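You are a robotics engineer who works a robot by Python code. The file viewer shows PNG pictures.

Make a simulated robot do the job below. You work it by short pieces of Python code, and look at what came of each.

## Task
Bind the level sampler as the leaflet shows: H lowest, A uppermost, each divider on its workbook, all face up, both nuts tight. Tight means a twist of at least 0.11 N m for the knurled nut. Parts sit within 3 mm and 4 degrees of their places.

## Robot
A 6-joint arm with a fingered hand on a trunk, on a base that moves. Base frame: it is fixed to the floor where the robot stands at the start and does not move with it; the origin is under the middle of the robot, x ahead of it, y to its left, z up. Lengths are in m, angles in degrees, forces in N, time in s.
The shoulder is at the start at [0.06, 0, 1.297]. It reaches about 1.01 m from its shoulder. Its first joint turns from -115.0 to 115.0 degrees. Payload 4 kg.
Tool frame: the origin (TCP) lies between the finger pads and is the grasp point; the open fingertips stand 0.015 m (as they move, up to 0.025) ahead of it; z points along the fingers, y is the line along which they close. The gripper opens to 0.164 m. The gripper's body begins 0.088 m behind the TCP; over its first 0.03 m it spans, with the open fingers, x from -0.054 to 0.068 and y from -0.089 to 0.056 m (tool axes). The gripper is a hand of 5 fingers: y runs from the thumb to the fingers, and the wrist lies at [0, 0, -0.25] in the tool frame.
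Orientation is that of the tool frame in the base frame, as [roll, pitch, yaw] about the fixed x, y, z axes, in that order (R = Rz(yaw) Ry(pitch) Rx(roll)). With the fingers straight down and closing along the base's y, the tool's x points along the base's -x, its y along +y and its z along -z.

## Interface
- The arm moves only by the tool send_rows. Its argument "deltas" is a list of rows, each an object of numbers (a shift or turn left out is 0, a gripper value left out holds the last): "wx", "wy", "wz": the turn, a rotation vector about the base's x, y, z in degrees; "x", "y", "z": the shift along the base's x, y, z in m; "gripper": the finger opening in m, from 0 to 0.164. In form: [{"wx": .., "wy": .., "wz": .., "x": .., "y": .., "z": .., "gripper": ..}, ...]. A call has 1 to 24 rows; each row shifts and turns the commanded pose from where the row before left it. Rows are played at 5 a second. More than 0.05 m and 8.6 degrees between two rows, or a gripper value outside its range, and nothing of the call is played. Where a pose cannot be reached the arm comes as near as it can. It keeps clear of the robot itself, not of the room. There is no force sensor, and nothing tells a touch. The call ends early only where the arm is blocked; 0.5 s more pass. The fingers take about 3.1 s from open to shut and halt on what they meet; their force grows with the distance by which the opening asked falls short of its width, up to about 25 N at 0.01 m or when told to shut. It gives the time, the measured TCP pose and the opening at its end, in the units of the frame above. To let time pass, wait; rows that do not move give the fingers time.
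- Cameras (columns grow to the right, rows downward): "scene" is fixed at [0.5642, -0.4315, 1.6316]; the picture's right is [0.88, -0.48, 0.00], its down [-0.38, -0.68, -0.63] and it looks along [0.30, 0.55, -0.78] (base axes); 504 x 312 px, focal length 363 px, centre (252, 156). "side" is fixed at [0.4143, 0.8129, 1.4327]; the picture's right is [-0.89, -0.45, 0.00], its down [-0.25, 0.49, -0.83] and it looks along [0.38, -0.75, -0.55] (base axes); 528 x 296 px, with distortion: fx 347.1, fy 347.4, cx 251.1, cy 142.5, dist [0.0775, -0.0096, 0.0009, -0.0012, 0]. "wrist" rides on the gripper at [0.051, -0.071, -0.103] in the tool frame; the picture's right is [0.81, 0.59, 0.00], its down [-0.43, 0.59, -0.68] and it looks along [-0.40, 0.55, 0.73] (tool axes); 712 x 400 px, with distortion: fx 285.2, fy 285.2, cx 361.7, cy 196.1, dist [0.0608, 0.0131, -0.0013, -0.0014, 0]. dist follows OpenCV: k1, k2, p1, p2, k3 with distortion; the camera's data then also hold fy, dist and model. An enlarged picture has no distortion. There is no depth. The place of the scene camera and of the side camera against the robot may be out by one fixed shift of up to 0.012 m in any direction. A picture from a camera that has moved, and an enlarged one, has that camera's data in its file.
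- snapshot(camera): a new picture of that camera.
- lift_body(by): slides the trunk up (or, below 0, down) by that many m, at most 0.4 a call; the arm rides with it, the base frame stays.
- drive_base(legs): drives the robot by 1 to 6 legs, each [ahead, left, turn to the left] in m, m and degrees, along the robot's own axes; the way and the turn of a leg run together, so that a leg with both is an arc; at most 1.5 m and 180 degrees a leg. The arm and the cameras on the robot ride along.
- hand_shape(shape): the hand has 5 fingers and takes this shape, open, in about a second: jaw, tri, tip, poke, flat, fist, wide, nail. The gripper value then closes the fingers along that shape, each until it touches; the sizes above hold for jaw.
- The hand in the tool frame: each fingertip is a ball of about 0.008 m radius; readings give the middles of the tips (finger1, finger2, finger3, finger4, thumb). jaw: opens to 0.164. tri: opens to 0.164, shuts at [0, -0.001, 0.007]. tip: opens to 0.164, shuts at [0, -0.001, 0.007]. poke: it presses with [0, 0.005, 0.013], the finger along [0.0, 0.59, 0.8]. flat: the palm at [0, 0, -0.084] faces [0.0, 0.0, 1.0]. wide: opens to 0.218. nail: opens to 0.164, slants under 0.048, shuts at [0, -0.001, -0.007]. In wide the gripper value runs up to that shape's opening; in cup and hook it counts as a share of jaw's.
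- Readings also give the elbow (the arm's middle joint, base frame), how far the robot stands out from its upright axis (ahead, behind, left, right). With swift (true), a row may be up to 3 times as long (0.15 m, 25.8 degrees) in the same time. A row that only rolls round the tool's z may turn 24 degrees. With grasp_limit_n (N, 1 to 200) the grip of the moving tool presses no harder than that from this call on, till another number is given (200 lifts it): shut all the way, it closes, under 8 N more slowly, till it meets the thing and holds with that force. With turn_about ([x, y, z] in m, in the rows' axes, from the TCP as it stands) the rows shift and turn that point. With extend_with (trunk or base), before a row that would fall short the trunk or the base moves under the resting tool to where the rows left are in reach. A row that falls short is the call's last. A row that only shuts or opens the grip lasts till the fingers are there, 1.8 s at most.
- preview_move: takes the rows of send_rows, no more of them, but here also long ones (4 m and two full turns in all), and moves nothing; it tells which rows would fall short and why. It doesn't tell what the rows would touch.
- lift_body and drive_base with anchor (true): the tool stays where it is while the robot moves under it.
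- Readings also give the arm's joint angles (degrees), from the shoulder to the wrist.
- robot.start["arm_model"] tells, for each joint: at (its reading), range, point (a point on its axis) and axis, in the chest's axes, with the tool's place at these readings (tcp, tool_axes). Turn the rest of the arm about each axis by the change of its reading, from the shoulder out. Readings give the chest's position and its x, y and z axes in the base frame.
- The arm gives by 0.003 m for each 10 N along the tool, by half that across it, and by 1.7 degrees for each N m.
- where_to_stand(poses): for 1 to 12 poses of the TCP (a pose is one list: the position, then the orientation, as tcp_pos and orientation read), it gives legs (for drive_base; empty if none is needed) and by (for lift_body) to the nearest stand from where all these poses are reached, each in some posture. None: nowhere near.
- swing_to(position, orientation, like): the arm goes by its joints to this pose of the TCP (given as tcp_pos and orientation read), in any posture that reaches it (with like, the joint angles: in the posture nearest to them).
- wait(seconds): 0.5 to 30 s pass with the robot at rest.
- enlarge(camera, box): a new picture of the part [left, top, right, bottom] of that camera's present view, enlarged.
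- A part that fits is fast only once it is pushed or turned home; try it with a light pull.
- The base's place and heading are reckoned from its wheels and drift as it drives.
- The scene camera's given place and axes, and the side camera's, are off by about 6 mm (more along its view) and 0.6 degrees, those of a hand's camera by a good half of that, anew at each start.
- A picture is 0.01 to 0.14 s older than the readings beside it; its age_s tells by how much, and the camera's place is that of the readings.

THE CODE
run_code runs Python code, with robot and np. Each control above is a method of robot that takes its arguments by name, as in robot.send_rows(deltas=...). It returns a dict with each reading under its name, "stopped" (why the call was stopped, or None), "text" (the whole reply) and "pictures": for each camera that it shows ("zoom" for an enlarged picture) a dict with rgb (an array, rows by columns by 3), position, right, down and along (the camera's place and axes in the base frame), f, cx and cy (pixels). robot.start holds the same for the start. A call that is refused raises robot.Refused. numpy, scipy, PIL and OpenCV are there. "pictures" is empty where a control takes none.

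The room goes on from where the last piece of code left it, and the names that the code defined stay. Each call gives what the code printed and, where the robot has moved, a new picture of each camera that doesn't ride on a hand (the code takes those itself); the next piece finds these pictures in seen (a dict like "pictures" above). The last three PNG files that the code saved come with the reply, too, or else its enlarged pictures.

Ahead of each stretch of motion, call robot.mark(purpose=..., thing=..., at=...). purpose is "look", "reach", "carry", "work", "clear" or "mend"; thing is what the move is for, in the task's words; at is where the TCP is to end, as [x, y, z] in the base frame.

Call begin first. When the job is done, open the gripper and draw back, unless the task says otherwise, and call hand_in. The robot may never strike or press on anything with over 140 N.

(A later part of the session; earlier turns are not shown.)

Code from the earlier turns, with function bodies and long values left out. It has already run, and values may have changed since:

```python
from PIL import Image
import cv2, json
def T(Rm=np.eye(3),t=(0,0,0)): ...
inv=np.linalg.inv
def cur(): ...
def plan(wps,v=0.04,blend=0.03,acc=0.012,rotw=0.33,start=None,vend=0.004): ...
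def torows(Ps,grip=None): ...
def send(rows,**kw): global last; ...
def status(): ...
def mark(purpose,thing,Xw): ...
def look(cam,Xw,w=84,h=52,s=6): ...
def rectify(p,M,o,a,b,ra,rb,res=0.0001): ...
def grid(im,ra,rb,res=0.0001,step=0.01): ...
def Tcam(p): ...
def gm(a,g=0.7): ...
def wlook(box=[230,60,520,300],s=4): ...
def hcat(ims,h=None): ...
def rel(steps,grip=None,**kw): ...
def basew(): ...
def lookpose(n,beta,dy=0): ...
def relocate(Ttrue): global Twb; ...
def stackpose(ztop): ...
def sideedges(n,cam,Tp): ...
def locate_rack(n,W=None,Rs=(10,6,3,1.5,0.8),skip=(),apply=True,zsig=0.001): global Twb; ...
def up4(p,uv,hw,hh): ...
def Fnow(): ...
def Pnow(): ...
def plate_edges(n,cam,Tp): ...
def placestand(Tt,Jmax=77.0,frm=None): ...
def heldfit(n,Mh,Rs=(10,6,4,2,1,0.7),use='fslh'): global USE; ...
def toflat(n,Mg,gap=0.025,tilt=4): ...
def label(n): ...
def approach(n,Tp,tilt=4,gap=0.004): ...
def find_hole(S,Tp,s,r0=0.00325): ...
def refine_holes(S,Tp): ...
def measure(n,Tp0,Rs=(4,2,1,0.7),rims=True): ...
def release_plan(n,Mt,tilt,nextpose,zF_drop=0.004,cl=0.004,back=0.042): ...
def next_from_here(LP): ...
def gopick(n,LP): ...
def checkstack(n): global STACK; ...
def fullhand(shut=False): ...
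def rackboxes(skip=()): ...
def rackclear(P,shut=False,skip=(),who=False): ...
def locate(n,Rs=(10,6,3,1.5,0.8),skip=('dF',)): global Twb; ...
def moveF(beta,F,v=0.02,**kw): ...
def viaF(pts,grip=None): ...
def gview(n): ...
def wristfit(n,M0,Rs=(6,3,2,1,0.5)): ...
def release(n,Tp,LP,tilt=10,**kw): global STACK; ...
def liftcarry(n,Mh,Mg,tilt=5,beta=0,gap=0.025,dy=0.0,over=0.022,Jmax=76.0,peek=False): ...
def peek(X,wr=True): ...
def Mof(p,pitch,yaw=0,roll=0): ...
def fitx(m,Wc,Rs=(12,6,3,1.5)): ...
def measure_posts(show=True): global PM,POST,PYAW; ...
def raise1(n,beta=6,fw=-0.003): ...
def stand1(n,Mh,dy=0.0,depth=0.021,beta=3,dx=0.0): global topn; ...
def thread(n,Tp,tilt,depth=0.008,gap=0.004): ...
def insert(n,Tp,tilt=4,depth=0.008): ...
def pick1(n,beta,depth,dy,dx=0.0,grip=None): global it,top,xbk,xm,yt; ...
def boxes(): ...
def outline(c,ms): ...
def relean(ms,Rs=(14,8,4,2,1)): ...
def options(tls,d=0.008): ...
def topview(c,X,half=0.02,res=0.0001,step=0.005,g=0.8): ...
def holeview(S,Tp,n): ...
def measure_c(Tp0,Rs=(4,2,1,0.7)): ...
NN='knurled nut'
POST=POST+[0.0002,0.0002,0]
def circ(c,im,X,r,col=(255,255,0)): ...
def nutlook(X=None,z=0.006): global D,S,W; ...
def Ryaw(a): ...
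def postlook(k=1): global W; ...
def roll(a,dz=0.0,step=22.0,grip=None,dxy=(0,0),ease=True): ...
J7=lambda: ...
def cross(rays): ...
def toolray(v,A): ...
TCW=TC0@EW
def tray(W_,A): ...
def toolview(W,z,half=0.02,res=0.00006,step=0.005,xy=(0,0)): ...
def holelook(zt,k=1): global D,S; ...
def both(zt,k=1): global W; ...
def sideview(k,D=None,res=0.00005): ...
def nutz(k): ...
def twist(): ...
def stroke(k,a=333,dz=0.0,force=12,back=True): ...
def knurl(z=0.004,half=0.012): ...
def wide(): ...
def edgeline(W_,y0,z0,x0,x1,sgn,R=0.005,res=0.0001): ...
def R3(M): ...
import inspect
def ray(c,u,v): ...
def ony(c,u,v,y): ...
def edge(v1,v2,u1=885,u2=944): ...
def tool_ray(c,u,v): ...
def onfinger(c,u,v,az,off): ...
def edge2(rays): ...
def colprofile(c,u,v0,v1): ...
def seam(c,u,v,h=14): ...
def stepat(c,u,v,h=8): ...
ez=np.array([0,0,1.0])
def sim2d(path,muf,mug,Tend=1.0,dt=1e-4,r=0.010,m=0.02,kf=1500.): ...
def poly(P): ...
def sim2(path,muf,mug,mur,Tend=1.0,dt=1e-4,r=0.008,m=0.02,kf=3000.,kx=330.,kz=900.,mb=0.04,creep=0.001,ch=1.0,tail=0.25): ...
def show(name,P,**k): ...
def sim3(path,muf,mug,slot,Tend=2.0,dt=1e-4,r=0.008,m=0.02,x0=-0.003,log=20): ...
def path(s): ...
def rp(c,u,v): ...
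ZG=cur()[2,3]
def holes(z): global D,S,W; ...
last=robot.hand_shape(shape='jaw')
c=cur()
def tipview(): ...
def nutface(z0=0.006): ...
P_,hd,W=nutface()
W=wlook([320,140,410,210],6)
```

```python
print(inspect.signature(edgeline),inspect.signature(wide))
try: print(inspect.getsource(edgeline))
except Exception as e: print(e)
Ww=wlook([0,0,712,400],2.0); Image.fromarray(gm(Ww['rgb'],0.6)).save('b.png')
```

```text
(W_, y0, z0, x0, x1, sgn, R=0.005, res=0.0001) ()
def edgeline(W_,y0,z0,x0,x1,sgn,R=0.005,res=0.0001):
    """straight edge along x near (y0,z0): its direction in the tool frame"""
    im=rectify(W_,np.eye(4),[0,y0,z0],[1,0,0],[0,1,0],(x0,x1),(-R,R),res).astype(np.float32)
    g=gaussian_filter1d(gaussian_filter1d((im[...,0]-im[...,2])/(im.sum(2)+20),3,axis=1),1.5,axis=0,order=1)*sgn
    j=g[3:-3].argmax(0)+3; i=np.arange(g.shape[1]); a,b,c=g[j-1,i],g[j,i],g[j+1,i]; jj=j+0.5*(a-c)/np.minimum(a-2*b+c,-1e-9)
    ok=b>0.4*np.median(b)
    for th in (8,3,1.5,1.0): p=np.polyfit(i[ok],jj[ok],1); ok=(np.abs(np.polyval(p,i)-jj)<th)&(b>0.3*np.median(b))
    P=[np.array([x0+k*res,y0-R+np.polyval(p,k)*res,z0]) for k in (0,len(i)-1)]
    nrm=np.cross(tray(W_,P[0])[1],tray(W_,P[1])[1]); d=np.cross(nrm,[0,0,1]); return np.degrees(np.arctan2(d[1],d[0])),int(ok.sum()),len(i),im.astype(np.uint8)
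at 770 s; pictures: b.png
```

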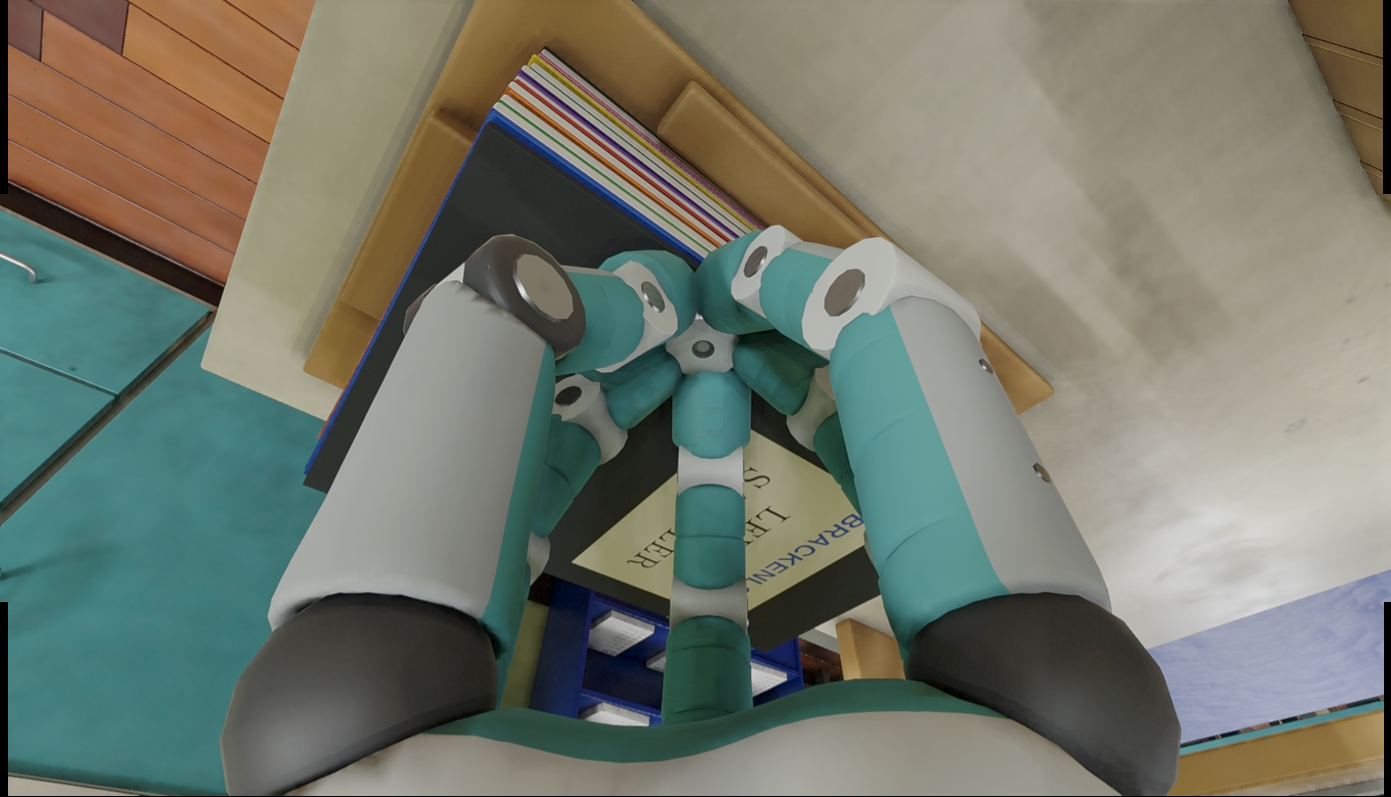

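```python
import inspect
status()
print(twist(), J7())
```

```text
t 770.2 tcp(w) [ 0.7005 -0.1952  0.8619] open 0.014 J [-14.3, 51.3, 0.0, 111.1, -0.4, 17.8, 23.3] chest z 1.2967 stopped None
(np.float64(-8.0), np.float64(15.0), array([ 0.8, -0.4,  7.2])) 23.3
at 770 s; pictures: none, as the robot has not moved
```

```python
W0=wide(); Wf=robot.snapshot(camera='wrist')['pictures']['wrist']
Wz=wlook([300,120,430,230],5)
D=look('side',np.array([*POST[0,:2],0.85]),84,52); S=look('scene',np.array([*POST[0,:2],0.85]),84,52)
Image.fromarray(hcat([gm(Wf['rgb'],0.7),gm(Wz['rgb'],0.6)],520)).save('a.png')
Image.fromarray(hcat([gm(D['rgb'],0.6),gm(S['rgb'],0.6)],520)).save('b.png')
Image.fromarray(gm(W0['rgb'],0.8)).save('c.png')
print(edgeline(W0,-0.162,0.786,0.64,0.71,-1)[:3]); c=cur(); print(np.degrees(np.arctan2(c[1,0],c[0,0])))
print(np.array(last['fingertips']).round(4))
```

```text
Traceback (most recent call last):
  File "code276", line 7, in <module>
    print(edgeline(W0,-0.162,0.786,0.64,0.71,-1)[:3]); c=cur(); print(np.degrees(np.arctan2(c[1,0],c[0,0])))
          ~~~~~~~~^^^^^^^^^^^^^^^^^^^^^^^^^^^^^^
  File "code179", line 8, in edgeline
    for th in (8,3,1.5,1.0): p=np.polyfit(i[ok],jj[ok],1); ok=(np.abs(np.polyval(p,i)-jj)<th)&(b>0.3*np.median(b))
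                               ~~~~~~~~~~^^^^^^^^^^^^^^^^
TypeError: expected non-empty vector for x
at 770 s; pictures: a.png, b.png, c.png
```

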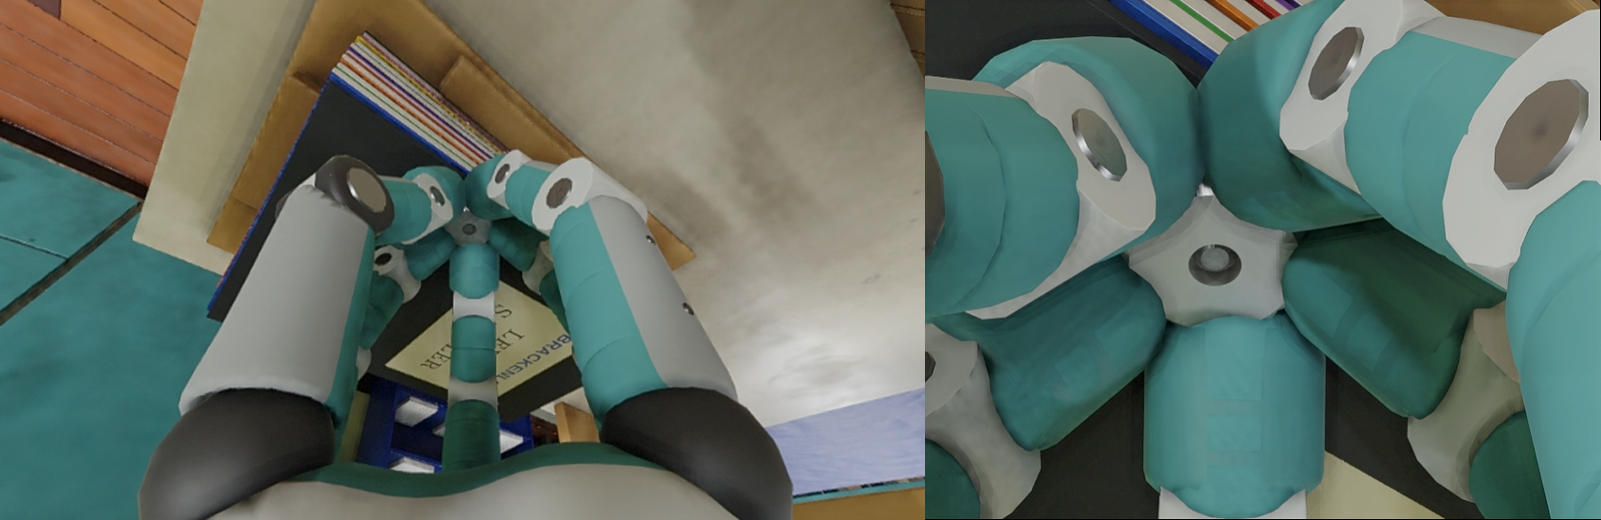

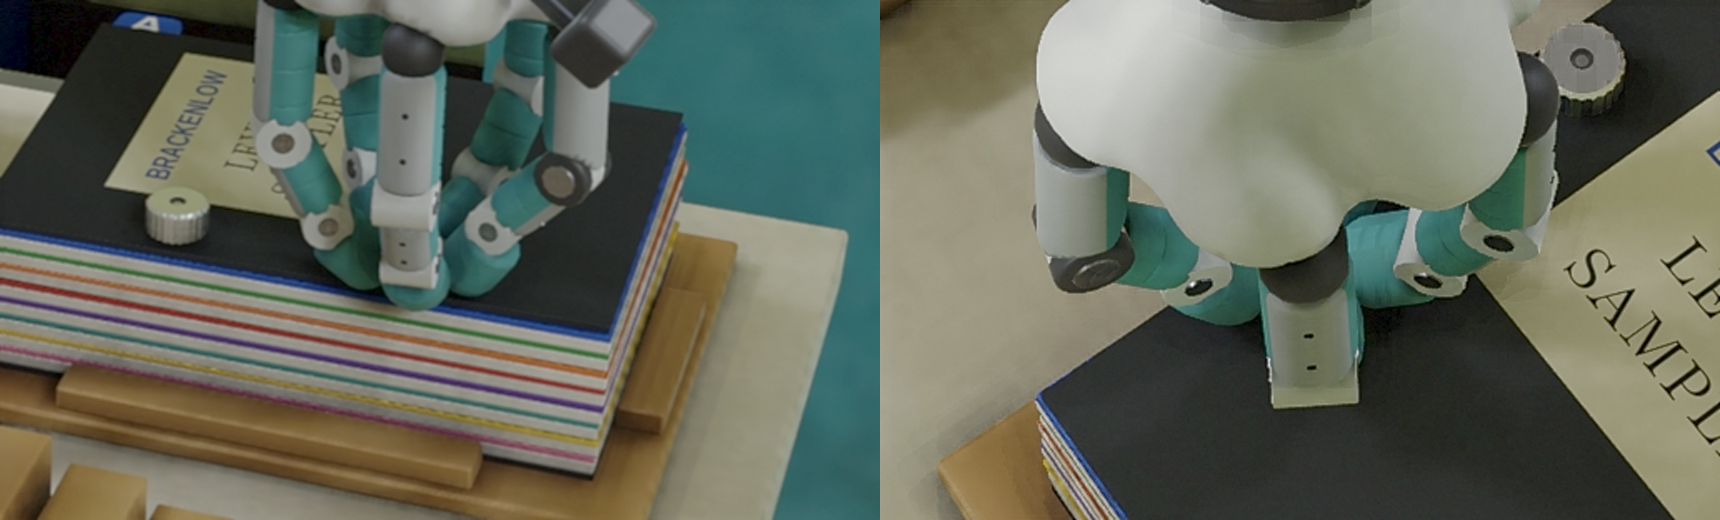

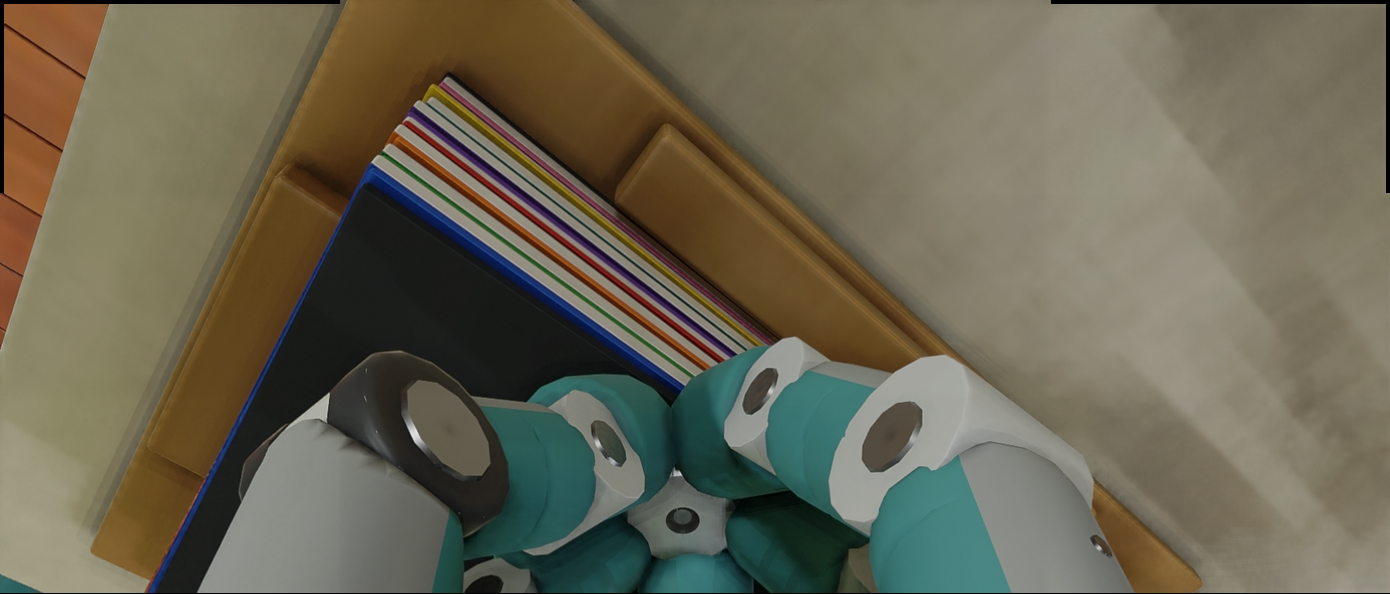

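```python
im=rectify(W0,np.eye(4),[0,0,0.786],[1,0,0],[0,1,0],(0.60,0.80),(-0.2,-0.12),0.0002)
Image.fromarray(grid(im,(0.60,0.80),(-0.2,-0.12),0.0002,0.01)).save('a.png')
c=cur(); print(np.degrees(np.arctan2(c[1,0],c[0,0])))
print(np.array(last['fingertips']).round(4))
```

```text
75.3626286529374
[[ 0.014  -0.0071  0.0069]
 [ 0.0113  0.0101  0.008 ]
 [-0.0067  0.0128  0.0071]
 [-0.0143 -0.0023  0.0075]
 [-0.0004 -0.0153  0.0066]]
at 770 s; pictures: a.png
```

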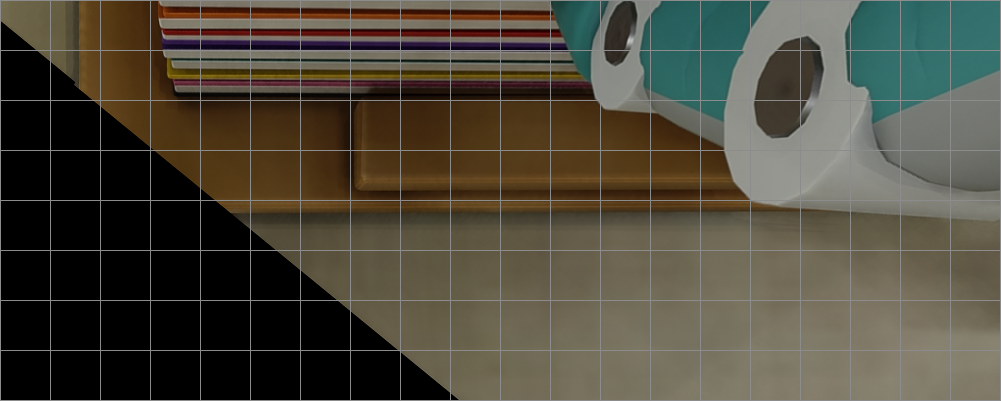

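```python
def lag(x0=0.665,x1=0.745,n=3):
    out=[]
    for _ in range(n):
        W_=wide(); e=edgeline(W_,-0.162,0.786,x0,x1,-1); c=cur(); yaw=np.degrees(np.arctan2(c[1,0],c[0,0]))
        out.append((e[0],e[1]))
    e=np.mean([o[0] for o in out]); return round(e,3),round(yaw,3),round((e-yaw+90)%180-90,3),round((e+yaw+90)%180-90,3),[round(o[0],3) for o in out],out[0][1]
print('before',lag(),twist(),J7())
mark('work','left knurled nut',cur()[:3,3])
send([dict(gripper=0.0,wz=-4),dict(wz=-4)],grasp_limit_n=18)
print('after',lag(),twist(),J7(),cur()[:3,3].round(4))
Wz=wlook([300,120,430,230],5); D=look('side',np.array([*POST[0,:2],0.85]),84,52)
Image.fromarray(hcat([gm(Wz['rgb'],0.6),gm(D['rgb'],0.6)],520)).save('a.png')
```

```text
before (np.float64(75.674), np.float64(75.363), np.float64(0.312), np.float64(-28.963), [np.float64(75.672), np.float64(75.675), np.float64(75.676)], 800) (np.float64(-8.0), np.float64(15.0), array([ 0.8, -0.4,  7.2])) 23.3
after (np.float64(67.711), np.float64(67.563), np.float64(0.148), np.float64(-44.726), [np.float64(67.71), np.float64(67.712), np.float64(67.711)], 792) (np.float64(-8.1), np.float64(14.7), array([ 0.5, -0.3,  7.1])) 30.5 [ 0.7014 -0.1943  0.8625]
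at 771 s; pictures: scene, side, a.png
```

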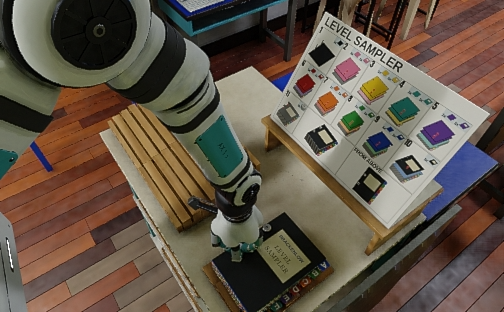

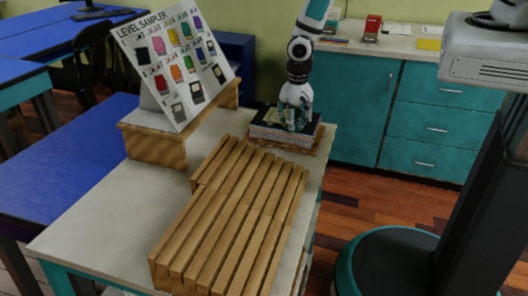

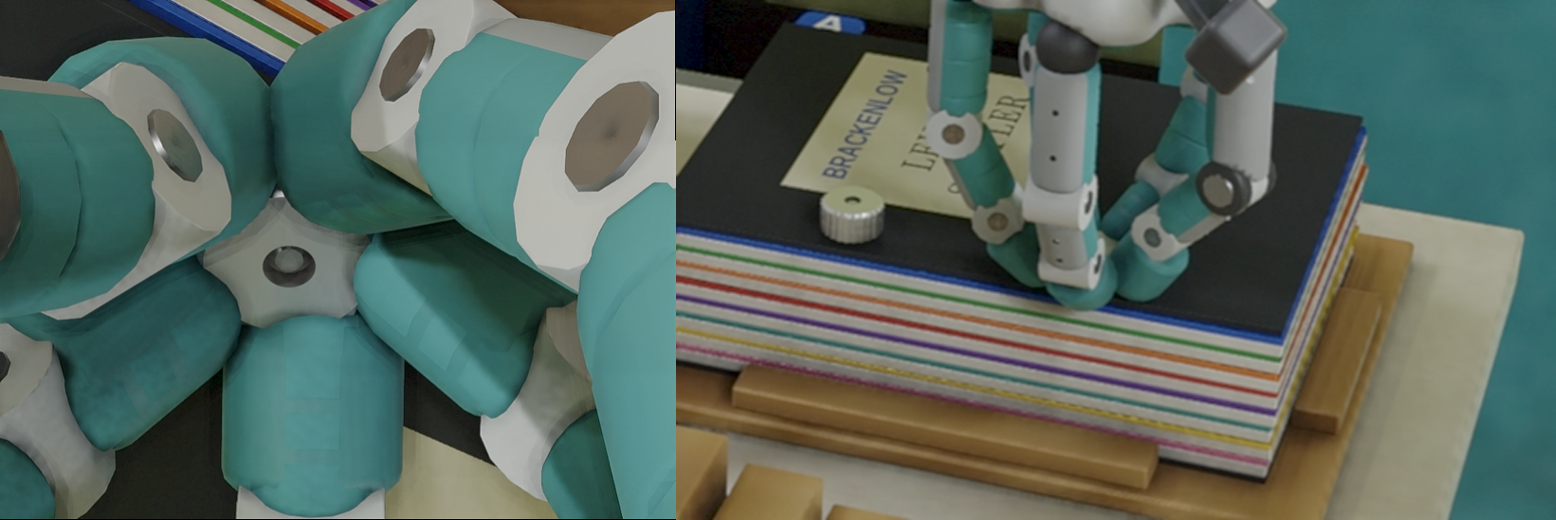

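```python
send([dict(wz=-5),dict(wz=-5)])
print('after',lag(),twist(),J7(),cur()[:3,3].round(4))
Wz=wlook([300,120,430,230],5); D=look('side',np.array([*POST[0,:2],0.85]),84,52)
Image.fromarray(hcat([gm(Wz['rgb'],0.6),gm(D['rgb'],0.6)],520)).save('a.png')
```

```text
after (np.float64(57.223), np.float64(57.063), np.float64(0.16), np.float64(-65.714), [np.float64(57.224), np.float64(57.224), np.float64(57.221)], 800) (np.float64(58.5), np.float64(13.3), array([-6. , -2.4,  0.8])) 41.7 [ 0.6979 -0.1947  0.8632]
at 772 s; pictures: scene, side, a.png
```

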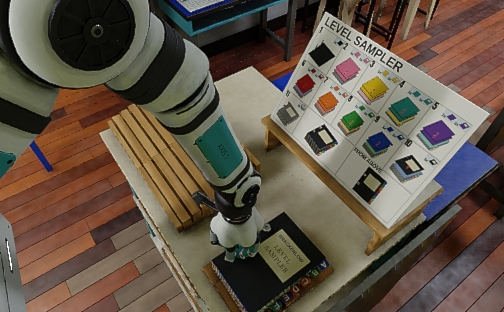

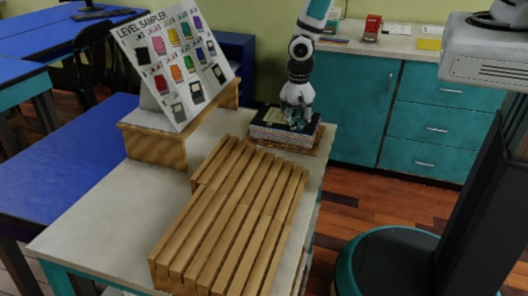

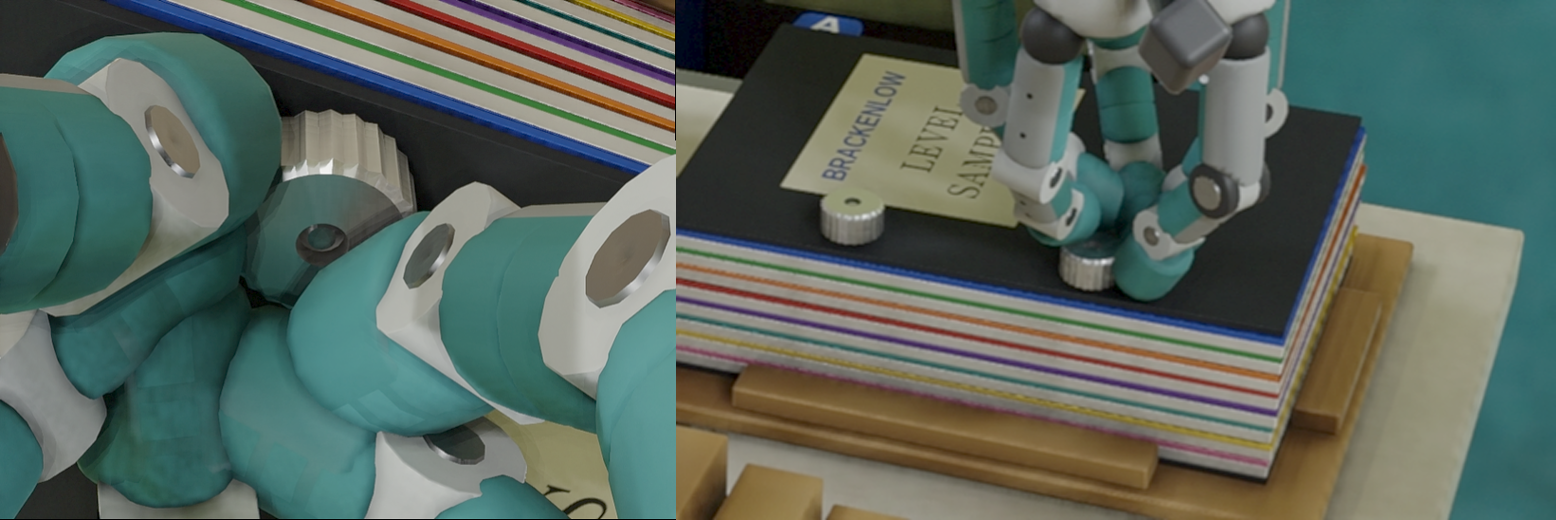

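```python
mark('mend','left knurled nut',cur()[:3,3])
send([dict(gripper=0.033)])
print('open',lag(),twist(),J7(),cur()[:3,3].round(4))
Wz=wlook([300,120,430,230],5); D=look('side',np.array([*POST[0,:2],0.85]),84,52)
Image.fromarray(hcat([gm(Wz['rgb'],0.6),gm(D['rgb'],0.6)],520)).save('a.png')
print(nutface()[:2])
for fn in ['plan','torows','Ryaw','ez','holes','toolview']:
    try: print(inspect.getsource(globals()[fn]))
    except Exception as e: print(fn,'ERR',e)
```

```text
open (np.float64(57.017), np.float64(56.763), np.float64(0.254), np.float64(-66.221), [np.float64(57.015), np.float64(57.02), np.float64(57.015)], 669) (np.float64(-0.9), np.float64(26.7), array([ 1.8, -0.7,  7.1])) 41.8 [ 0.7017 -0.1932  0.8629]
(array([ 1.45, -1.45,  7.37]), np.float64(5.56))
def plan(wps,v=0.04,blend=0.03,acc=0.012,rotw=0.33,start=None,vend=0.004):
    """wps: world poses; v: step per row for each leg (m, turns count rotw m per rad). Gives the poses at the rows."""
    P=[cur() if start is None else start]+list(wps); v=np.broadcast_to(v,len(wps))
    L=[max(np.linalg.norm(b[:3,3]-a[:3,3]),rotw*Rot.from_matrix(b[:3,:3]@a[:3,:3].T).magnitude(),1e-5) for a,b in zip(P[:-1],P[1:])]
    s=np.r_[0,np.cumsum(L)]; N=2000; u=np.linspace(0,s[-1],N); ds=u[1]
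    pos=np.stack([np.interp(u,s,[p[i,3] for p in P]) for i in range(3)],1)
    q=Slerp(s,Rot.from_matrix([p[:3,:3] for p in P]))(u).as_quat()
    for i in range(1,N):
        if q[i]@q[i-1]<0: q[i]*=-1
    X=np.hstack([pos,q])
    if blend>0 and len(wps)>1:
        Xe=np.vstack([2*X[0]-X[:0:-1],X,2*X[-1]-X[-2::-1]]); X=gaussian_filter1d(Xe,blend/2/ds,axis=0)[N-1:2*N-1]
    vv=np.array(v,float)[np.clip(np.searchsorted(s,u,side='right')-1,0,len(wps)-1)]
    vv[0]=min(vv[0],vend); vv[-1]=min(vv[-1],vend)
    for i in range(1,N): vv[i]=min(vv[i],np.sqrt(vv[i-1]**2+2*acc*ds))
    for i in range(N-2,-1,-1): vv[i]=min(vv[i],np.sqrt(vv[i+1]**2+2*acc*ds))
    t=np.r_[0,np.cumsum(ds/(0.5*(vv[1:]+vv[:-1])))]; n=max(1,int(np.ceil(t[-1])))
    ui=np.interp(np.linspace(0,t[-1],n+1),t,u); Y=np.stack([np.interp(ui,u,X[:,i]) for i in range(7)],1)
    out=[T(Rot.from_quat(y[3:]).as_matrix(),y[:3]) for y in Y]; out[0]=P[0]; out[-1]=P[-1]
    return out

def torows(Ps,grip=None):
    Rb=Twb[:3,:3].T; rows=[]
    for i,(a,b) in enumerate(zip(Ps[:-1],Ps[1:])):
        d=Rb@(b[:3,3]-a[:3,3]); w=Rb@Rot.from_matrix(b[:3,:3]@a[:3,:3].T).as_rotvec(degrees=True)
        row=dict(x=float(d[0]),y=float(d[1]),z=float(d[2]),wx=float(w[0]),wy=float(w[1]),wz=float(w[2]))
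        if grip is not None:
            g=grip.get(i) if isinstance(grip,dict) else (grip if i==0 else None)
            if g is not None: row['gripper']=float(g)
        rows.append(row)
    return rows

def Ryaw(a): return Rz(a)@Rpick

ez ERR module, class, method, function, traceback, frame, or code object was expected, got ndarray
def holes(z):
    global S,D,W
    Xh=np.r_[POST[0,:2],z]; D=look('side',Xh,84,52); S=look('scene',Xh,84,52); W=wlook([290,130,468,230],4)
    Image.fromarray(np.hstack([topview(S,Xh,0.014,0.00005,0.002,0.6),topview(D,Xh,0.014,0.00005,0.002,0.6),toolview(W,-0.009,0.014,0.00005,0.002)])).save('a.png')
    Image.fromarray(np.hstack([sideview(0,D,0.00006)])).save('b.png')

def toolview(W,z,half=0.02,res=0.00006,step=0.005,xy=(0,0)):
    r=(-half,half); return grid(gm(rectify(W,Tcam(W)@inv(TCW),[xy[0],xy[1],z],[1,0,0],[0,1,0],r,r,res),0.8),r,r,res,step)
at 773 s; pictures: scene, side, a.png
```

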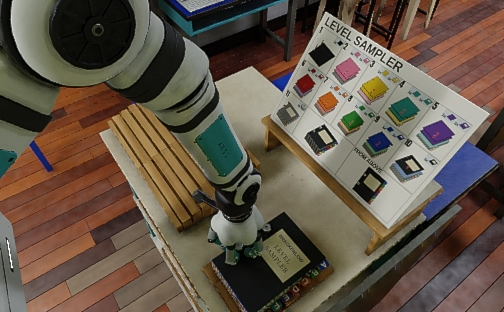

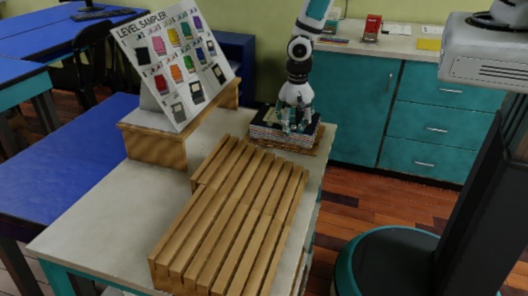

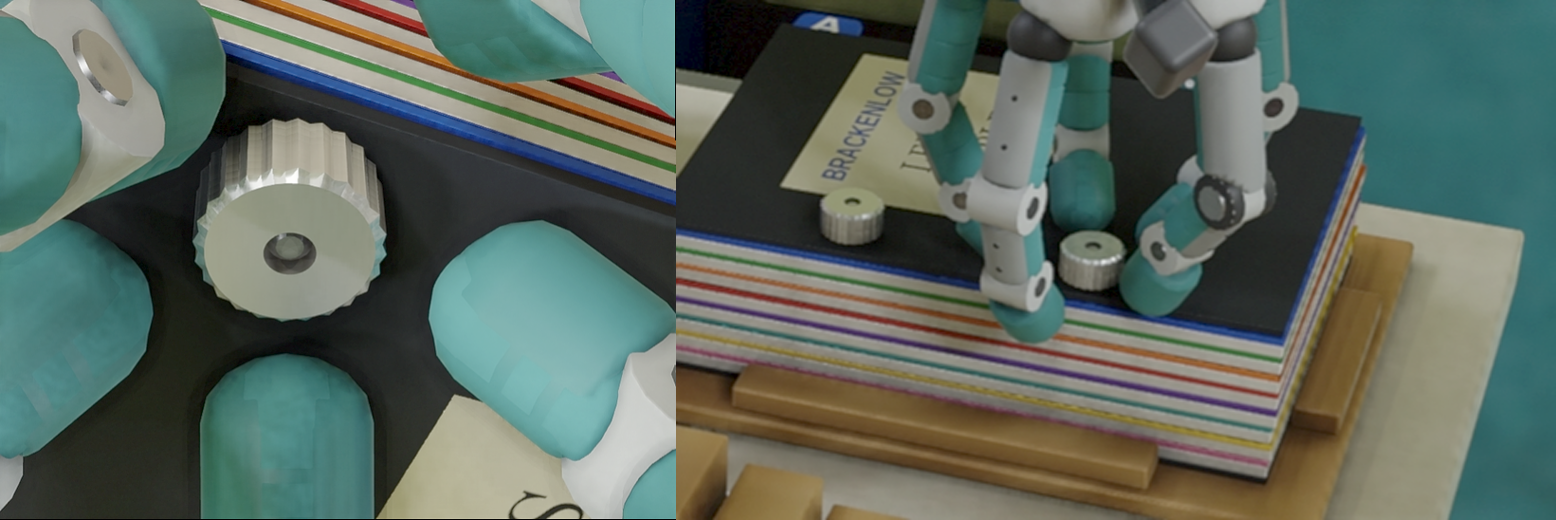

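```python
import linecache,re
ks=sorted([k for k in linecache.cache if re.fullmatch(r'code\d+',k)],key=lambda k:int(k[4:]))
print(len(ks))
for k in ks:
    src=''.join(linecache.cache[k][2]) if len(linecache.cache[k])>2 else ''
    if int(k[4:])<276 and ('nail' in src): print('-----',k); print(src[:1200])
```

```text
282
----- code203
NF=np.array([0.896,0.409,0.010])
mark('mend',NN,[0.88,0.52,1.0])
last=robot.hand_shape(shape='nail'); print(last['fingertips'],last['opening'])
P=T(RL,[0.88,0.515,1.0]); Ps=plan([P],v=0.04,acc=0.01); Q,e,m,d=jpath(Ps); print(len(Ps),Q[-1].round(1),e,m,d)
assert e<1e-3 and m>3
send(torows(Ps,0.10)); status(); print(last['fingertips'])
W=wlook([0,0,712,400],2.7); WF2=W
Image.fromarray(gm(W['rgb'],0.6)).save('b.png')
at 773 s; pictures: none, as the robot has not moved
```

```python
print('ZG',ZG)
mark('mend','left knurled nut',[POST[0,0],POST[0,1],0.888])
rel([0.004*ez,0.009*ez,0.008*ez,0.004*ez])
last=robot.hand_shape(shape='nail'); status(); print(np.array(last['fingertips']))
c=cur(); print(np.degrees(np.arctan2(c[1,0],c[0,0])))
tips=np.array(last['fingertips'])
def spare(k,th,tips=tips,idx=None):
    R=Ryaw(th-90)[:3,:3]; P=np.array([R@t for t in tips])[:,:2]+POST[k,:2]
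    dx=np.maximum(0.652-P[:,0],P[:,0]-0.832); dy=np.maximum(-0.37-P[:,1],P[:,1]+0.175)
    d=np.where((dx>0)&(dy>0),np.hypot(dx,dy),np.maximum(dx,dy)); return (d*1000).round(0)
for k in (0,1):
    for th in range(-70,81,10): print(k,th,spare(k,th))
```

```text
ZG 0.8459
t 775.4 tcp(w) [ 0.7013 -0.1939  0.891 ] open 0.1561 J [-14.3, 47.2, 0.0, 113.1, -0.2, 19.6, 41.7] chest z 1.2961 stopped None
[[ 0.1109 -0.0357 -0.0093]
 [ 0.0524  0.0712  0.0075]
 [-0.051   0.0714  0.0075]
 [-0.1101 -0.0371 -0.0083]
 [ 0.     -0.089   0.0069]]
56.96262865293742
0 -70 [-61.   1.  37.  97.  11.]
0 -60 [-46. -12.  39.  94.  25.]
0 -50 [-33. -27.  40.  89.  38.]
0 -40 [-24. -42.  37.  81.  49.]
0 -30 [-18. -58.  32.  74.  58.]
0 -20 [-16. -73.  24.  68.  64.]
0 -10 [ -4. -87.  15.  65.  68.]
0 0 [ 16. -80.   3.  65.  69.]
0 10 [ 35. -68. -10.  67.  68.]
0 20 [ 52. -59. -24.  68.  64.]
0 30 [ 67. -51. -39.  66.  58.]
0 40 [ 79. -40. -55.  60.  50.]
0 50 [ 88. -25. -70.  51.  43.]
0 60 [ 94. -10. -84.  39.  38.]
0 70 [ 97.   5. -82.  25.  37.]
0 80 [ 96.  20. -71.   8.  40.]
1 -70 [ 20. -79.   5.  97.  34.]
1 -60 [ 35. -87. -10.  95.  36.]
1 -50 [ 47. -73. -26.  89.  42.]
1 -40 [ 56. -57. -41.  80.  50.]
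1 -30 [ 62. -42. -48.  68.  58.]
1 -20 [ 65. -27. -56.  54.  65.]
1 -10 [ 64. -12. -66.  37.  69.]
1 0 [ 62.   1. -77.  18.  70.]
1 10 [ 63.  12. -90.  -1.  69.]
1 20 [ 66.  22. -75. -12.  65.]
1 30 [ 73.  29. -60. -14.  58.]
1 40 [ 81.  34. -45. -20.  49.]
1 50 [ 89.  37. -30. -29.  39.]
1 60 [ 95.  36. -15. -41.  26.]
1 70 [ 98.  34.  -2. -56.  12.]
1 80 [ 97.  34.  10. -73.  -3.]
at 776 s; pictures: scene, side
```

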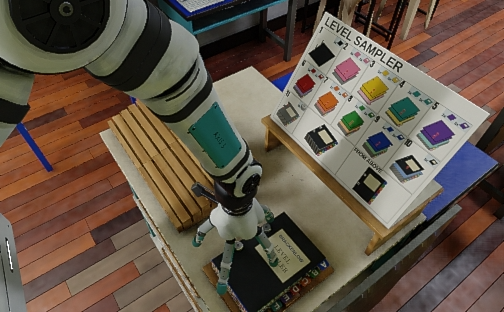

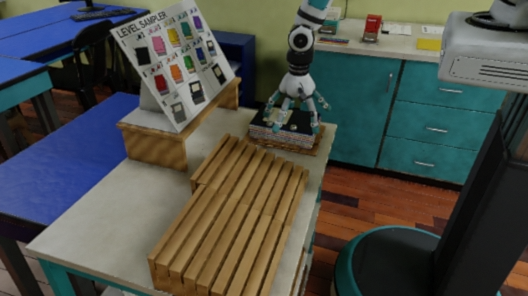

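```python
tg=np.array([0.7012,-0.1925,0.8625])
mark('reach','left knurled nut',[tg[0],tg[1],0.846])
send([dict(gripper=0.05,wz=3),dict(wz=4)]) if False else None
Ps=plan([T(Ryaw(66-90),[tg[0],tg[1],0.884]),T(Ryaw(66-90),tg)],v=[0.007,0.005],acc=0.003,blend=0.01,vend=0.002); print(len(Ps))
send(torows(Ps,{0:0.031}),grasp_limit_n=18); status(); print(np.array(last['fingertips']))
W=wlook([290,110,468,230],4); D=look('side',np.array([*POST[0,:2],0.85]),84,52)
Image.fromarray(hcat([gm(W['rgb'],0.6),toolview(W,cur()[2,3]-0.8555,0.018,0.00006,0.002)],600)).save('a.png'); Image.fromarray(gm(D['rgb'],0.6)).save('b.png')
print(nutface(cur()[2,3]-0.8555)[:2])
```

```text
14
t 778.6 tcp(w) [ 0.7006 -0.1934  0.8609] open 0.0321 J [-14.5, 51.6, 0.0, 110.9, -0.4, 17.7, 32.9] chest z 1.2961 stopped None
[[ 0.1117 -0.0364 -0.011 ]
 [ 0.0123  0.0186 -0.0082]
 [-0.0137  0.019  -0.0079]
 [-0.1115 -0.0356 -0.0096]
 [-0.0005 -0.0253 -0.0079]]
(array([ 1.54, -1.15,  4.67]), np.float64(5.57))
at 779 s; pictures: scene, side, a.png, b.png
```

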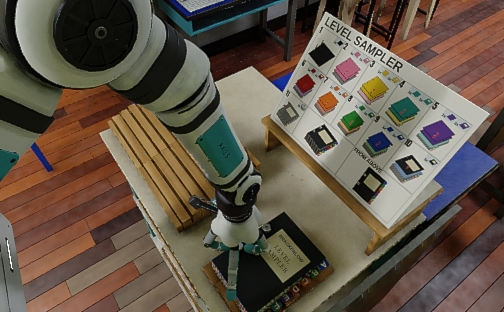

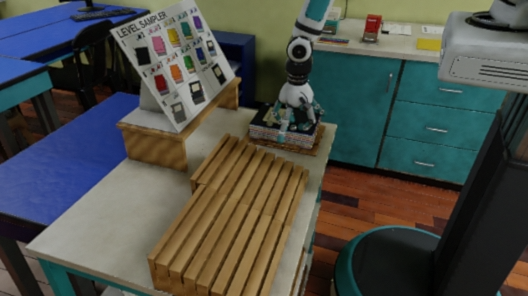

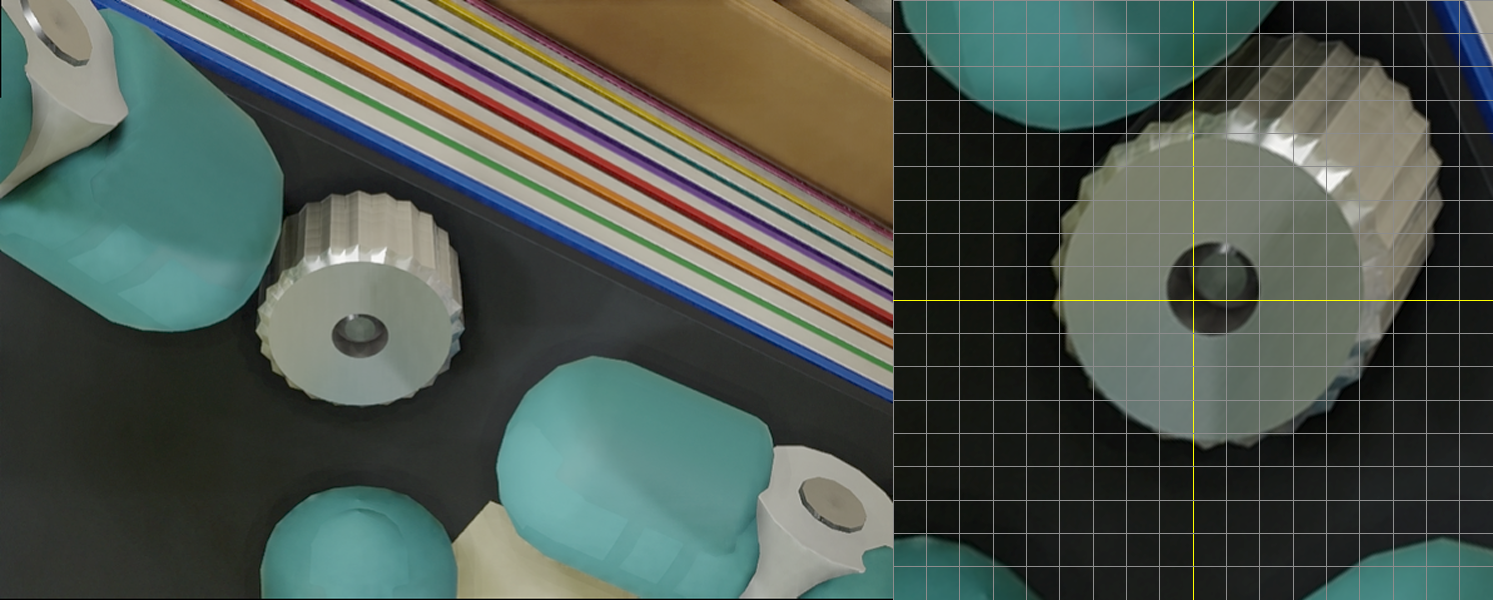

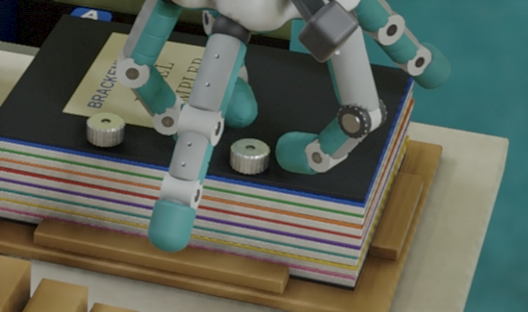

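```python
c=cur(); sh=c[:3,:3]@np.array([0.0007,-0.0001,0]); sh[2]=0
rel([0.5*sh-0.003*ez,0.5*sh-0.006*ez,-0.004*ez,-0.0012*ez]); status(); print(np.array(last['fingertips']))
W=wlook([290,110,468,230],4); D=look('side',np.array([*POST[0,:2],0.85]),84,52)
Image.fromarray(hcat([gm(W['rgb'],0.6),toolview(W,-0.009,0.018,0.00006,0.002)],600)).save('a.png'); Image.fromarray(gm(D['rgb'],0.6)).save('b.png')
print(nutface(-0.009)[:2], lag())
```

```text
t 779.8 tcp(w) [ 0.701  -0.1918  0.8448] open 0.0316 J [-14.5, 53.8, 0.0, 109.6, -0.4, 16.7, 33.0] chest z 1.2962 stopped None
[[ 0.1138 -0.0366 -0.0112]
 [ 0.0137  0.0191 -0.0072]
 [-0.0139  0.0185 -0.0077]
 [-0.1097 -0.0357 -0.0084]
 [-0.0004 -0.023  -0.0084]]
(array([ 0.59, -1.16, -9.53]), np.float64(5.58)) (np.float64(66.128), np.float64(65.963), np.float64(0.165), np.float64(-47.91), [np.float64(66.128), np.float64(66.13), np.float64(66.125)], 800)
at 780 s; pictures: scene, side, a.png, b.png
```

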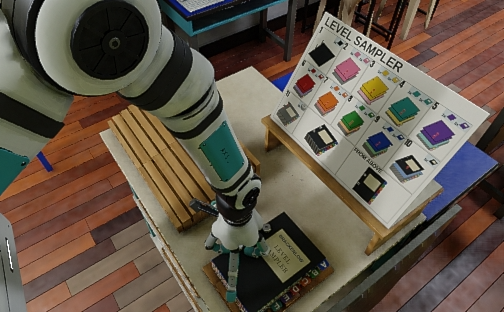

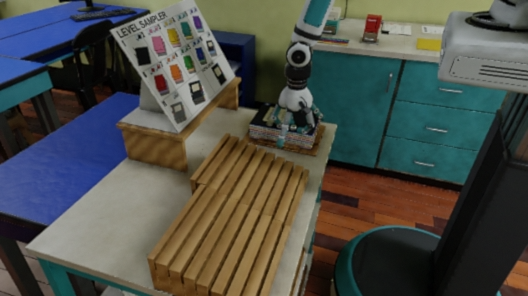

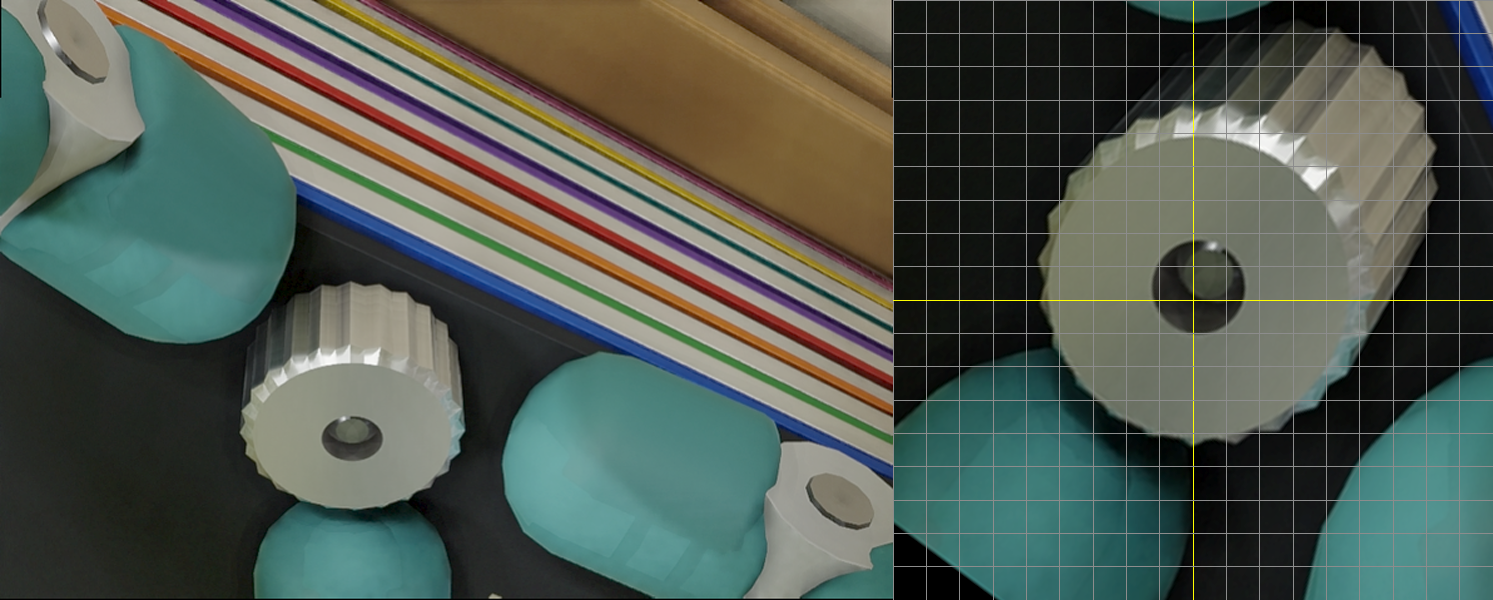

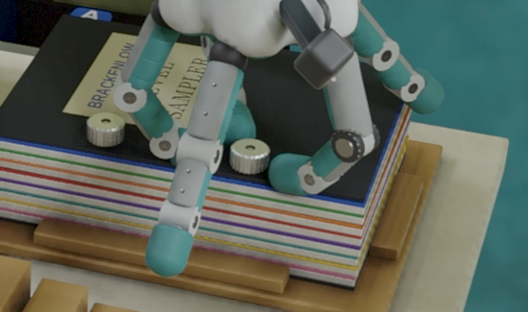

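```python
def polar(zt=-0.0092):
    P,_,W=nutface(zt); P=P/1000; cam=TCW[:3,3]; C=cam+(P-cam)*(zt-cam[2])/(P[2]-cam[2])
    res=0.00003; r=(-0.012,0.012)
    im=rectify(W,Tcam(W)@inv(TCW),[C[0],C[1],zt],[1,0,0],[0,1,0],r,r,res)
    th=np.radians(np.arange(0,360,0.25)); rr=np.arange(0.008,0.012,0.00004)
    u=((rr[:,None]*np.cos(th)-r[0])/res).astype(np.float32); v=((rr[:,None]*np.sin(th)-r[0])/res).astype(np.float32)
    return cv2.remap(im,u,v,cv2.INTER_LINEAR),P,W
def tw3():
    t=np.array(last['fingertips'])[[1,2,4]]; a=(np.degrees(np.arctan2(t[:,1],t[:,0]))-np.array([54,126,270])+180)%360-180
    return a.mean().round(1),a.round(1),(np.hypot(t[:,0],t[:,1])*1000).round(1),(t[:,2]*1000).round(1)
PL=[polar()[0]]; EE=[lag()[0]]
mark('work','left knurled nut',cur()[:3,3])
send([dict(gripper=0.0)],grasp_limit_n=18); status(); print(tw3())
p,P,W=polar(); PL.append(p); EE.append(lag()[0]); print(P,EE)
Image.fromarray(gm(np.vstack(PL),0.7)).save('b.png')
W=wlook([290,110,468,230],4); Image.fromarray(hcat([gm(W['rgb'],0.6),toolview(W,-0.009,0.018,0.00006,0.002)],600)).save('a.png')
```

```text
t 780.5 tcp(w) [ 0.701  -0.1917  0.845 ] open 0.0185 J [-14.6, 53.8, 0.0, 109.7, -0.4, 16.7, 33.1] chest z 1.2961 stopped None
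(np.float64(0.6), array([0.2, 1.2, 0.3]), array([17.3, 16.7, 17. ]), array([-7.9, -6.5, -6.6]))
[ 0.0006 -0.0012 -0.0095] [np.float64(66.126), np.float64(66.131)]
at 780 s; pictures: scene, side, b.png, a.png
```

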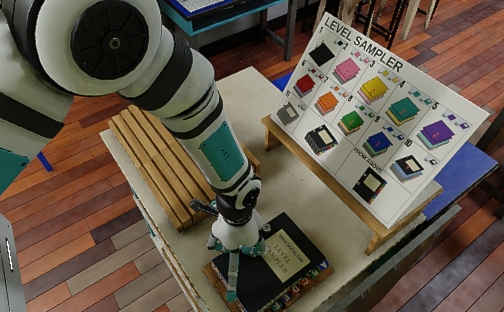

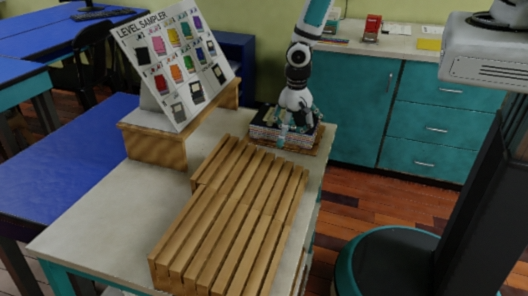

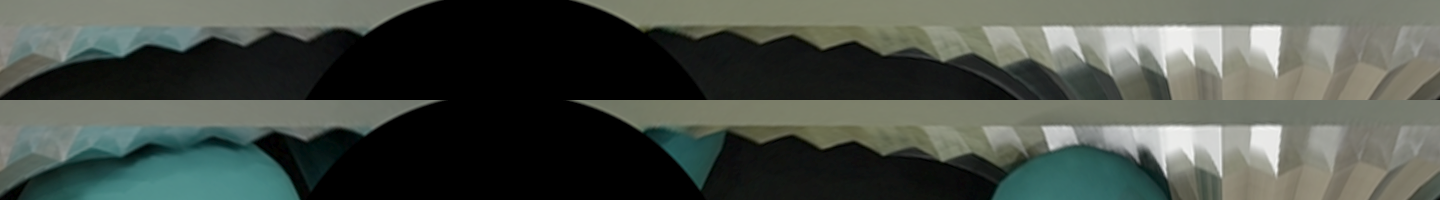

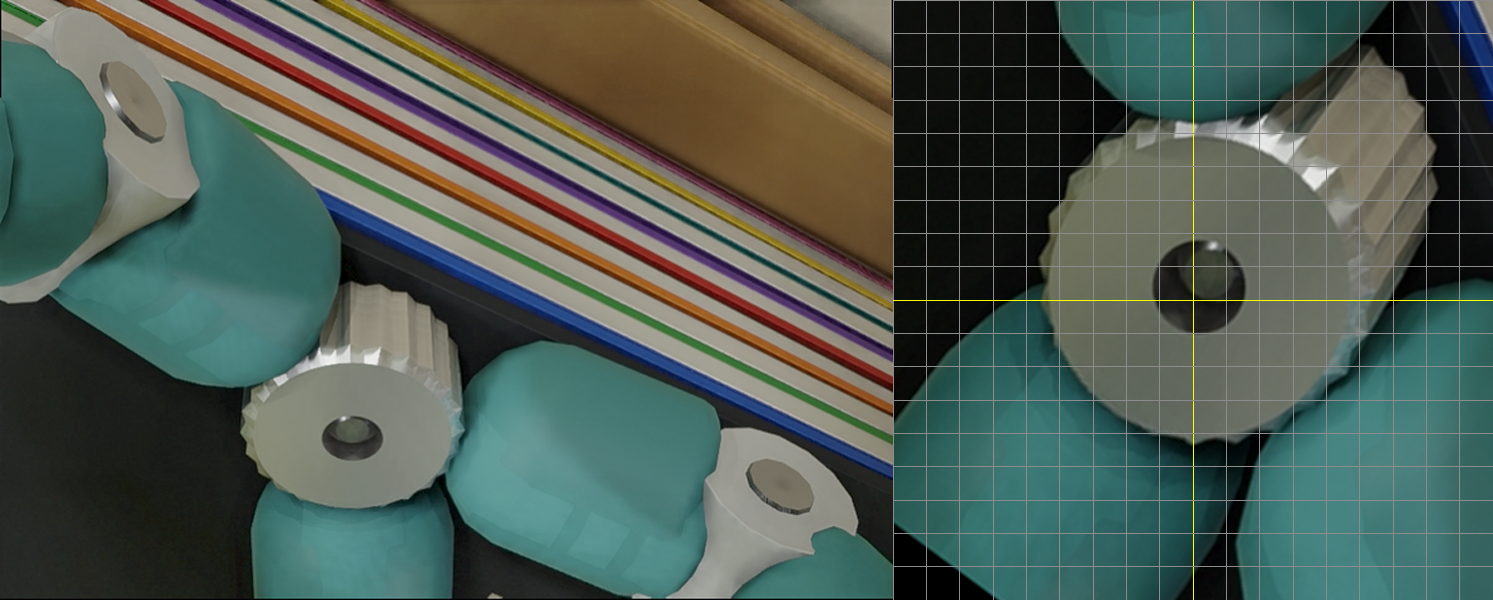

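```python
def step(a,zt=-0.0092,**kw):
    n=2 if abs(a)<=12 else 3
    send([dict(wz=-a/n)]*n,**kw); print('z',cur()[:3,3].round(4),'open',last['opening'],tw3())
    return rec(zt)
def rec(zt=-0.0092):
    p,P,W=polar(zt); PL.append(p); EE.append(lag(*XR)[0]); print((P*1000).round(1),np.array(EE))
    Image.fromarray(gm(np.vstack(PL[-7:]),0.7)).save('b.png')
    W=wlook([290,110,468,230],4); Image.fromarray(hcat([gm(W['rgb'],0.6),toolview(W,zt,0.018,0.00006,0.002)],600)).save('a.png')
XR=(0.675,0.745)
step(7)
```

```text
z [ 0.7009 -0.1933  0.846 ] open 0.0158 (np.float64(-0.1), array([-1.1, -2. ,  2.7]), array([15.4, 14.5, 14.8]), array([ -9.6,  -7.5, -10.2]))
[  0.7  -0.8 -10.4] [66.126 66.131 59.044]
at 781 s; pictures: scene, side, b.png, a.png
```

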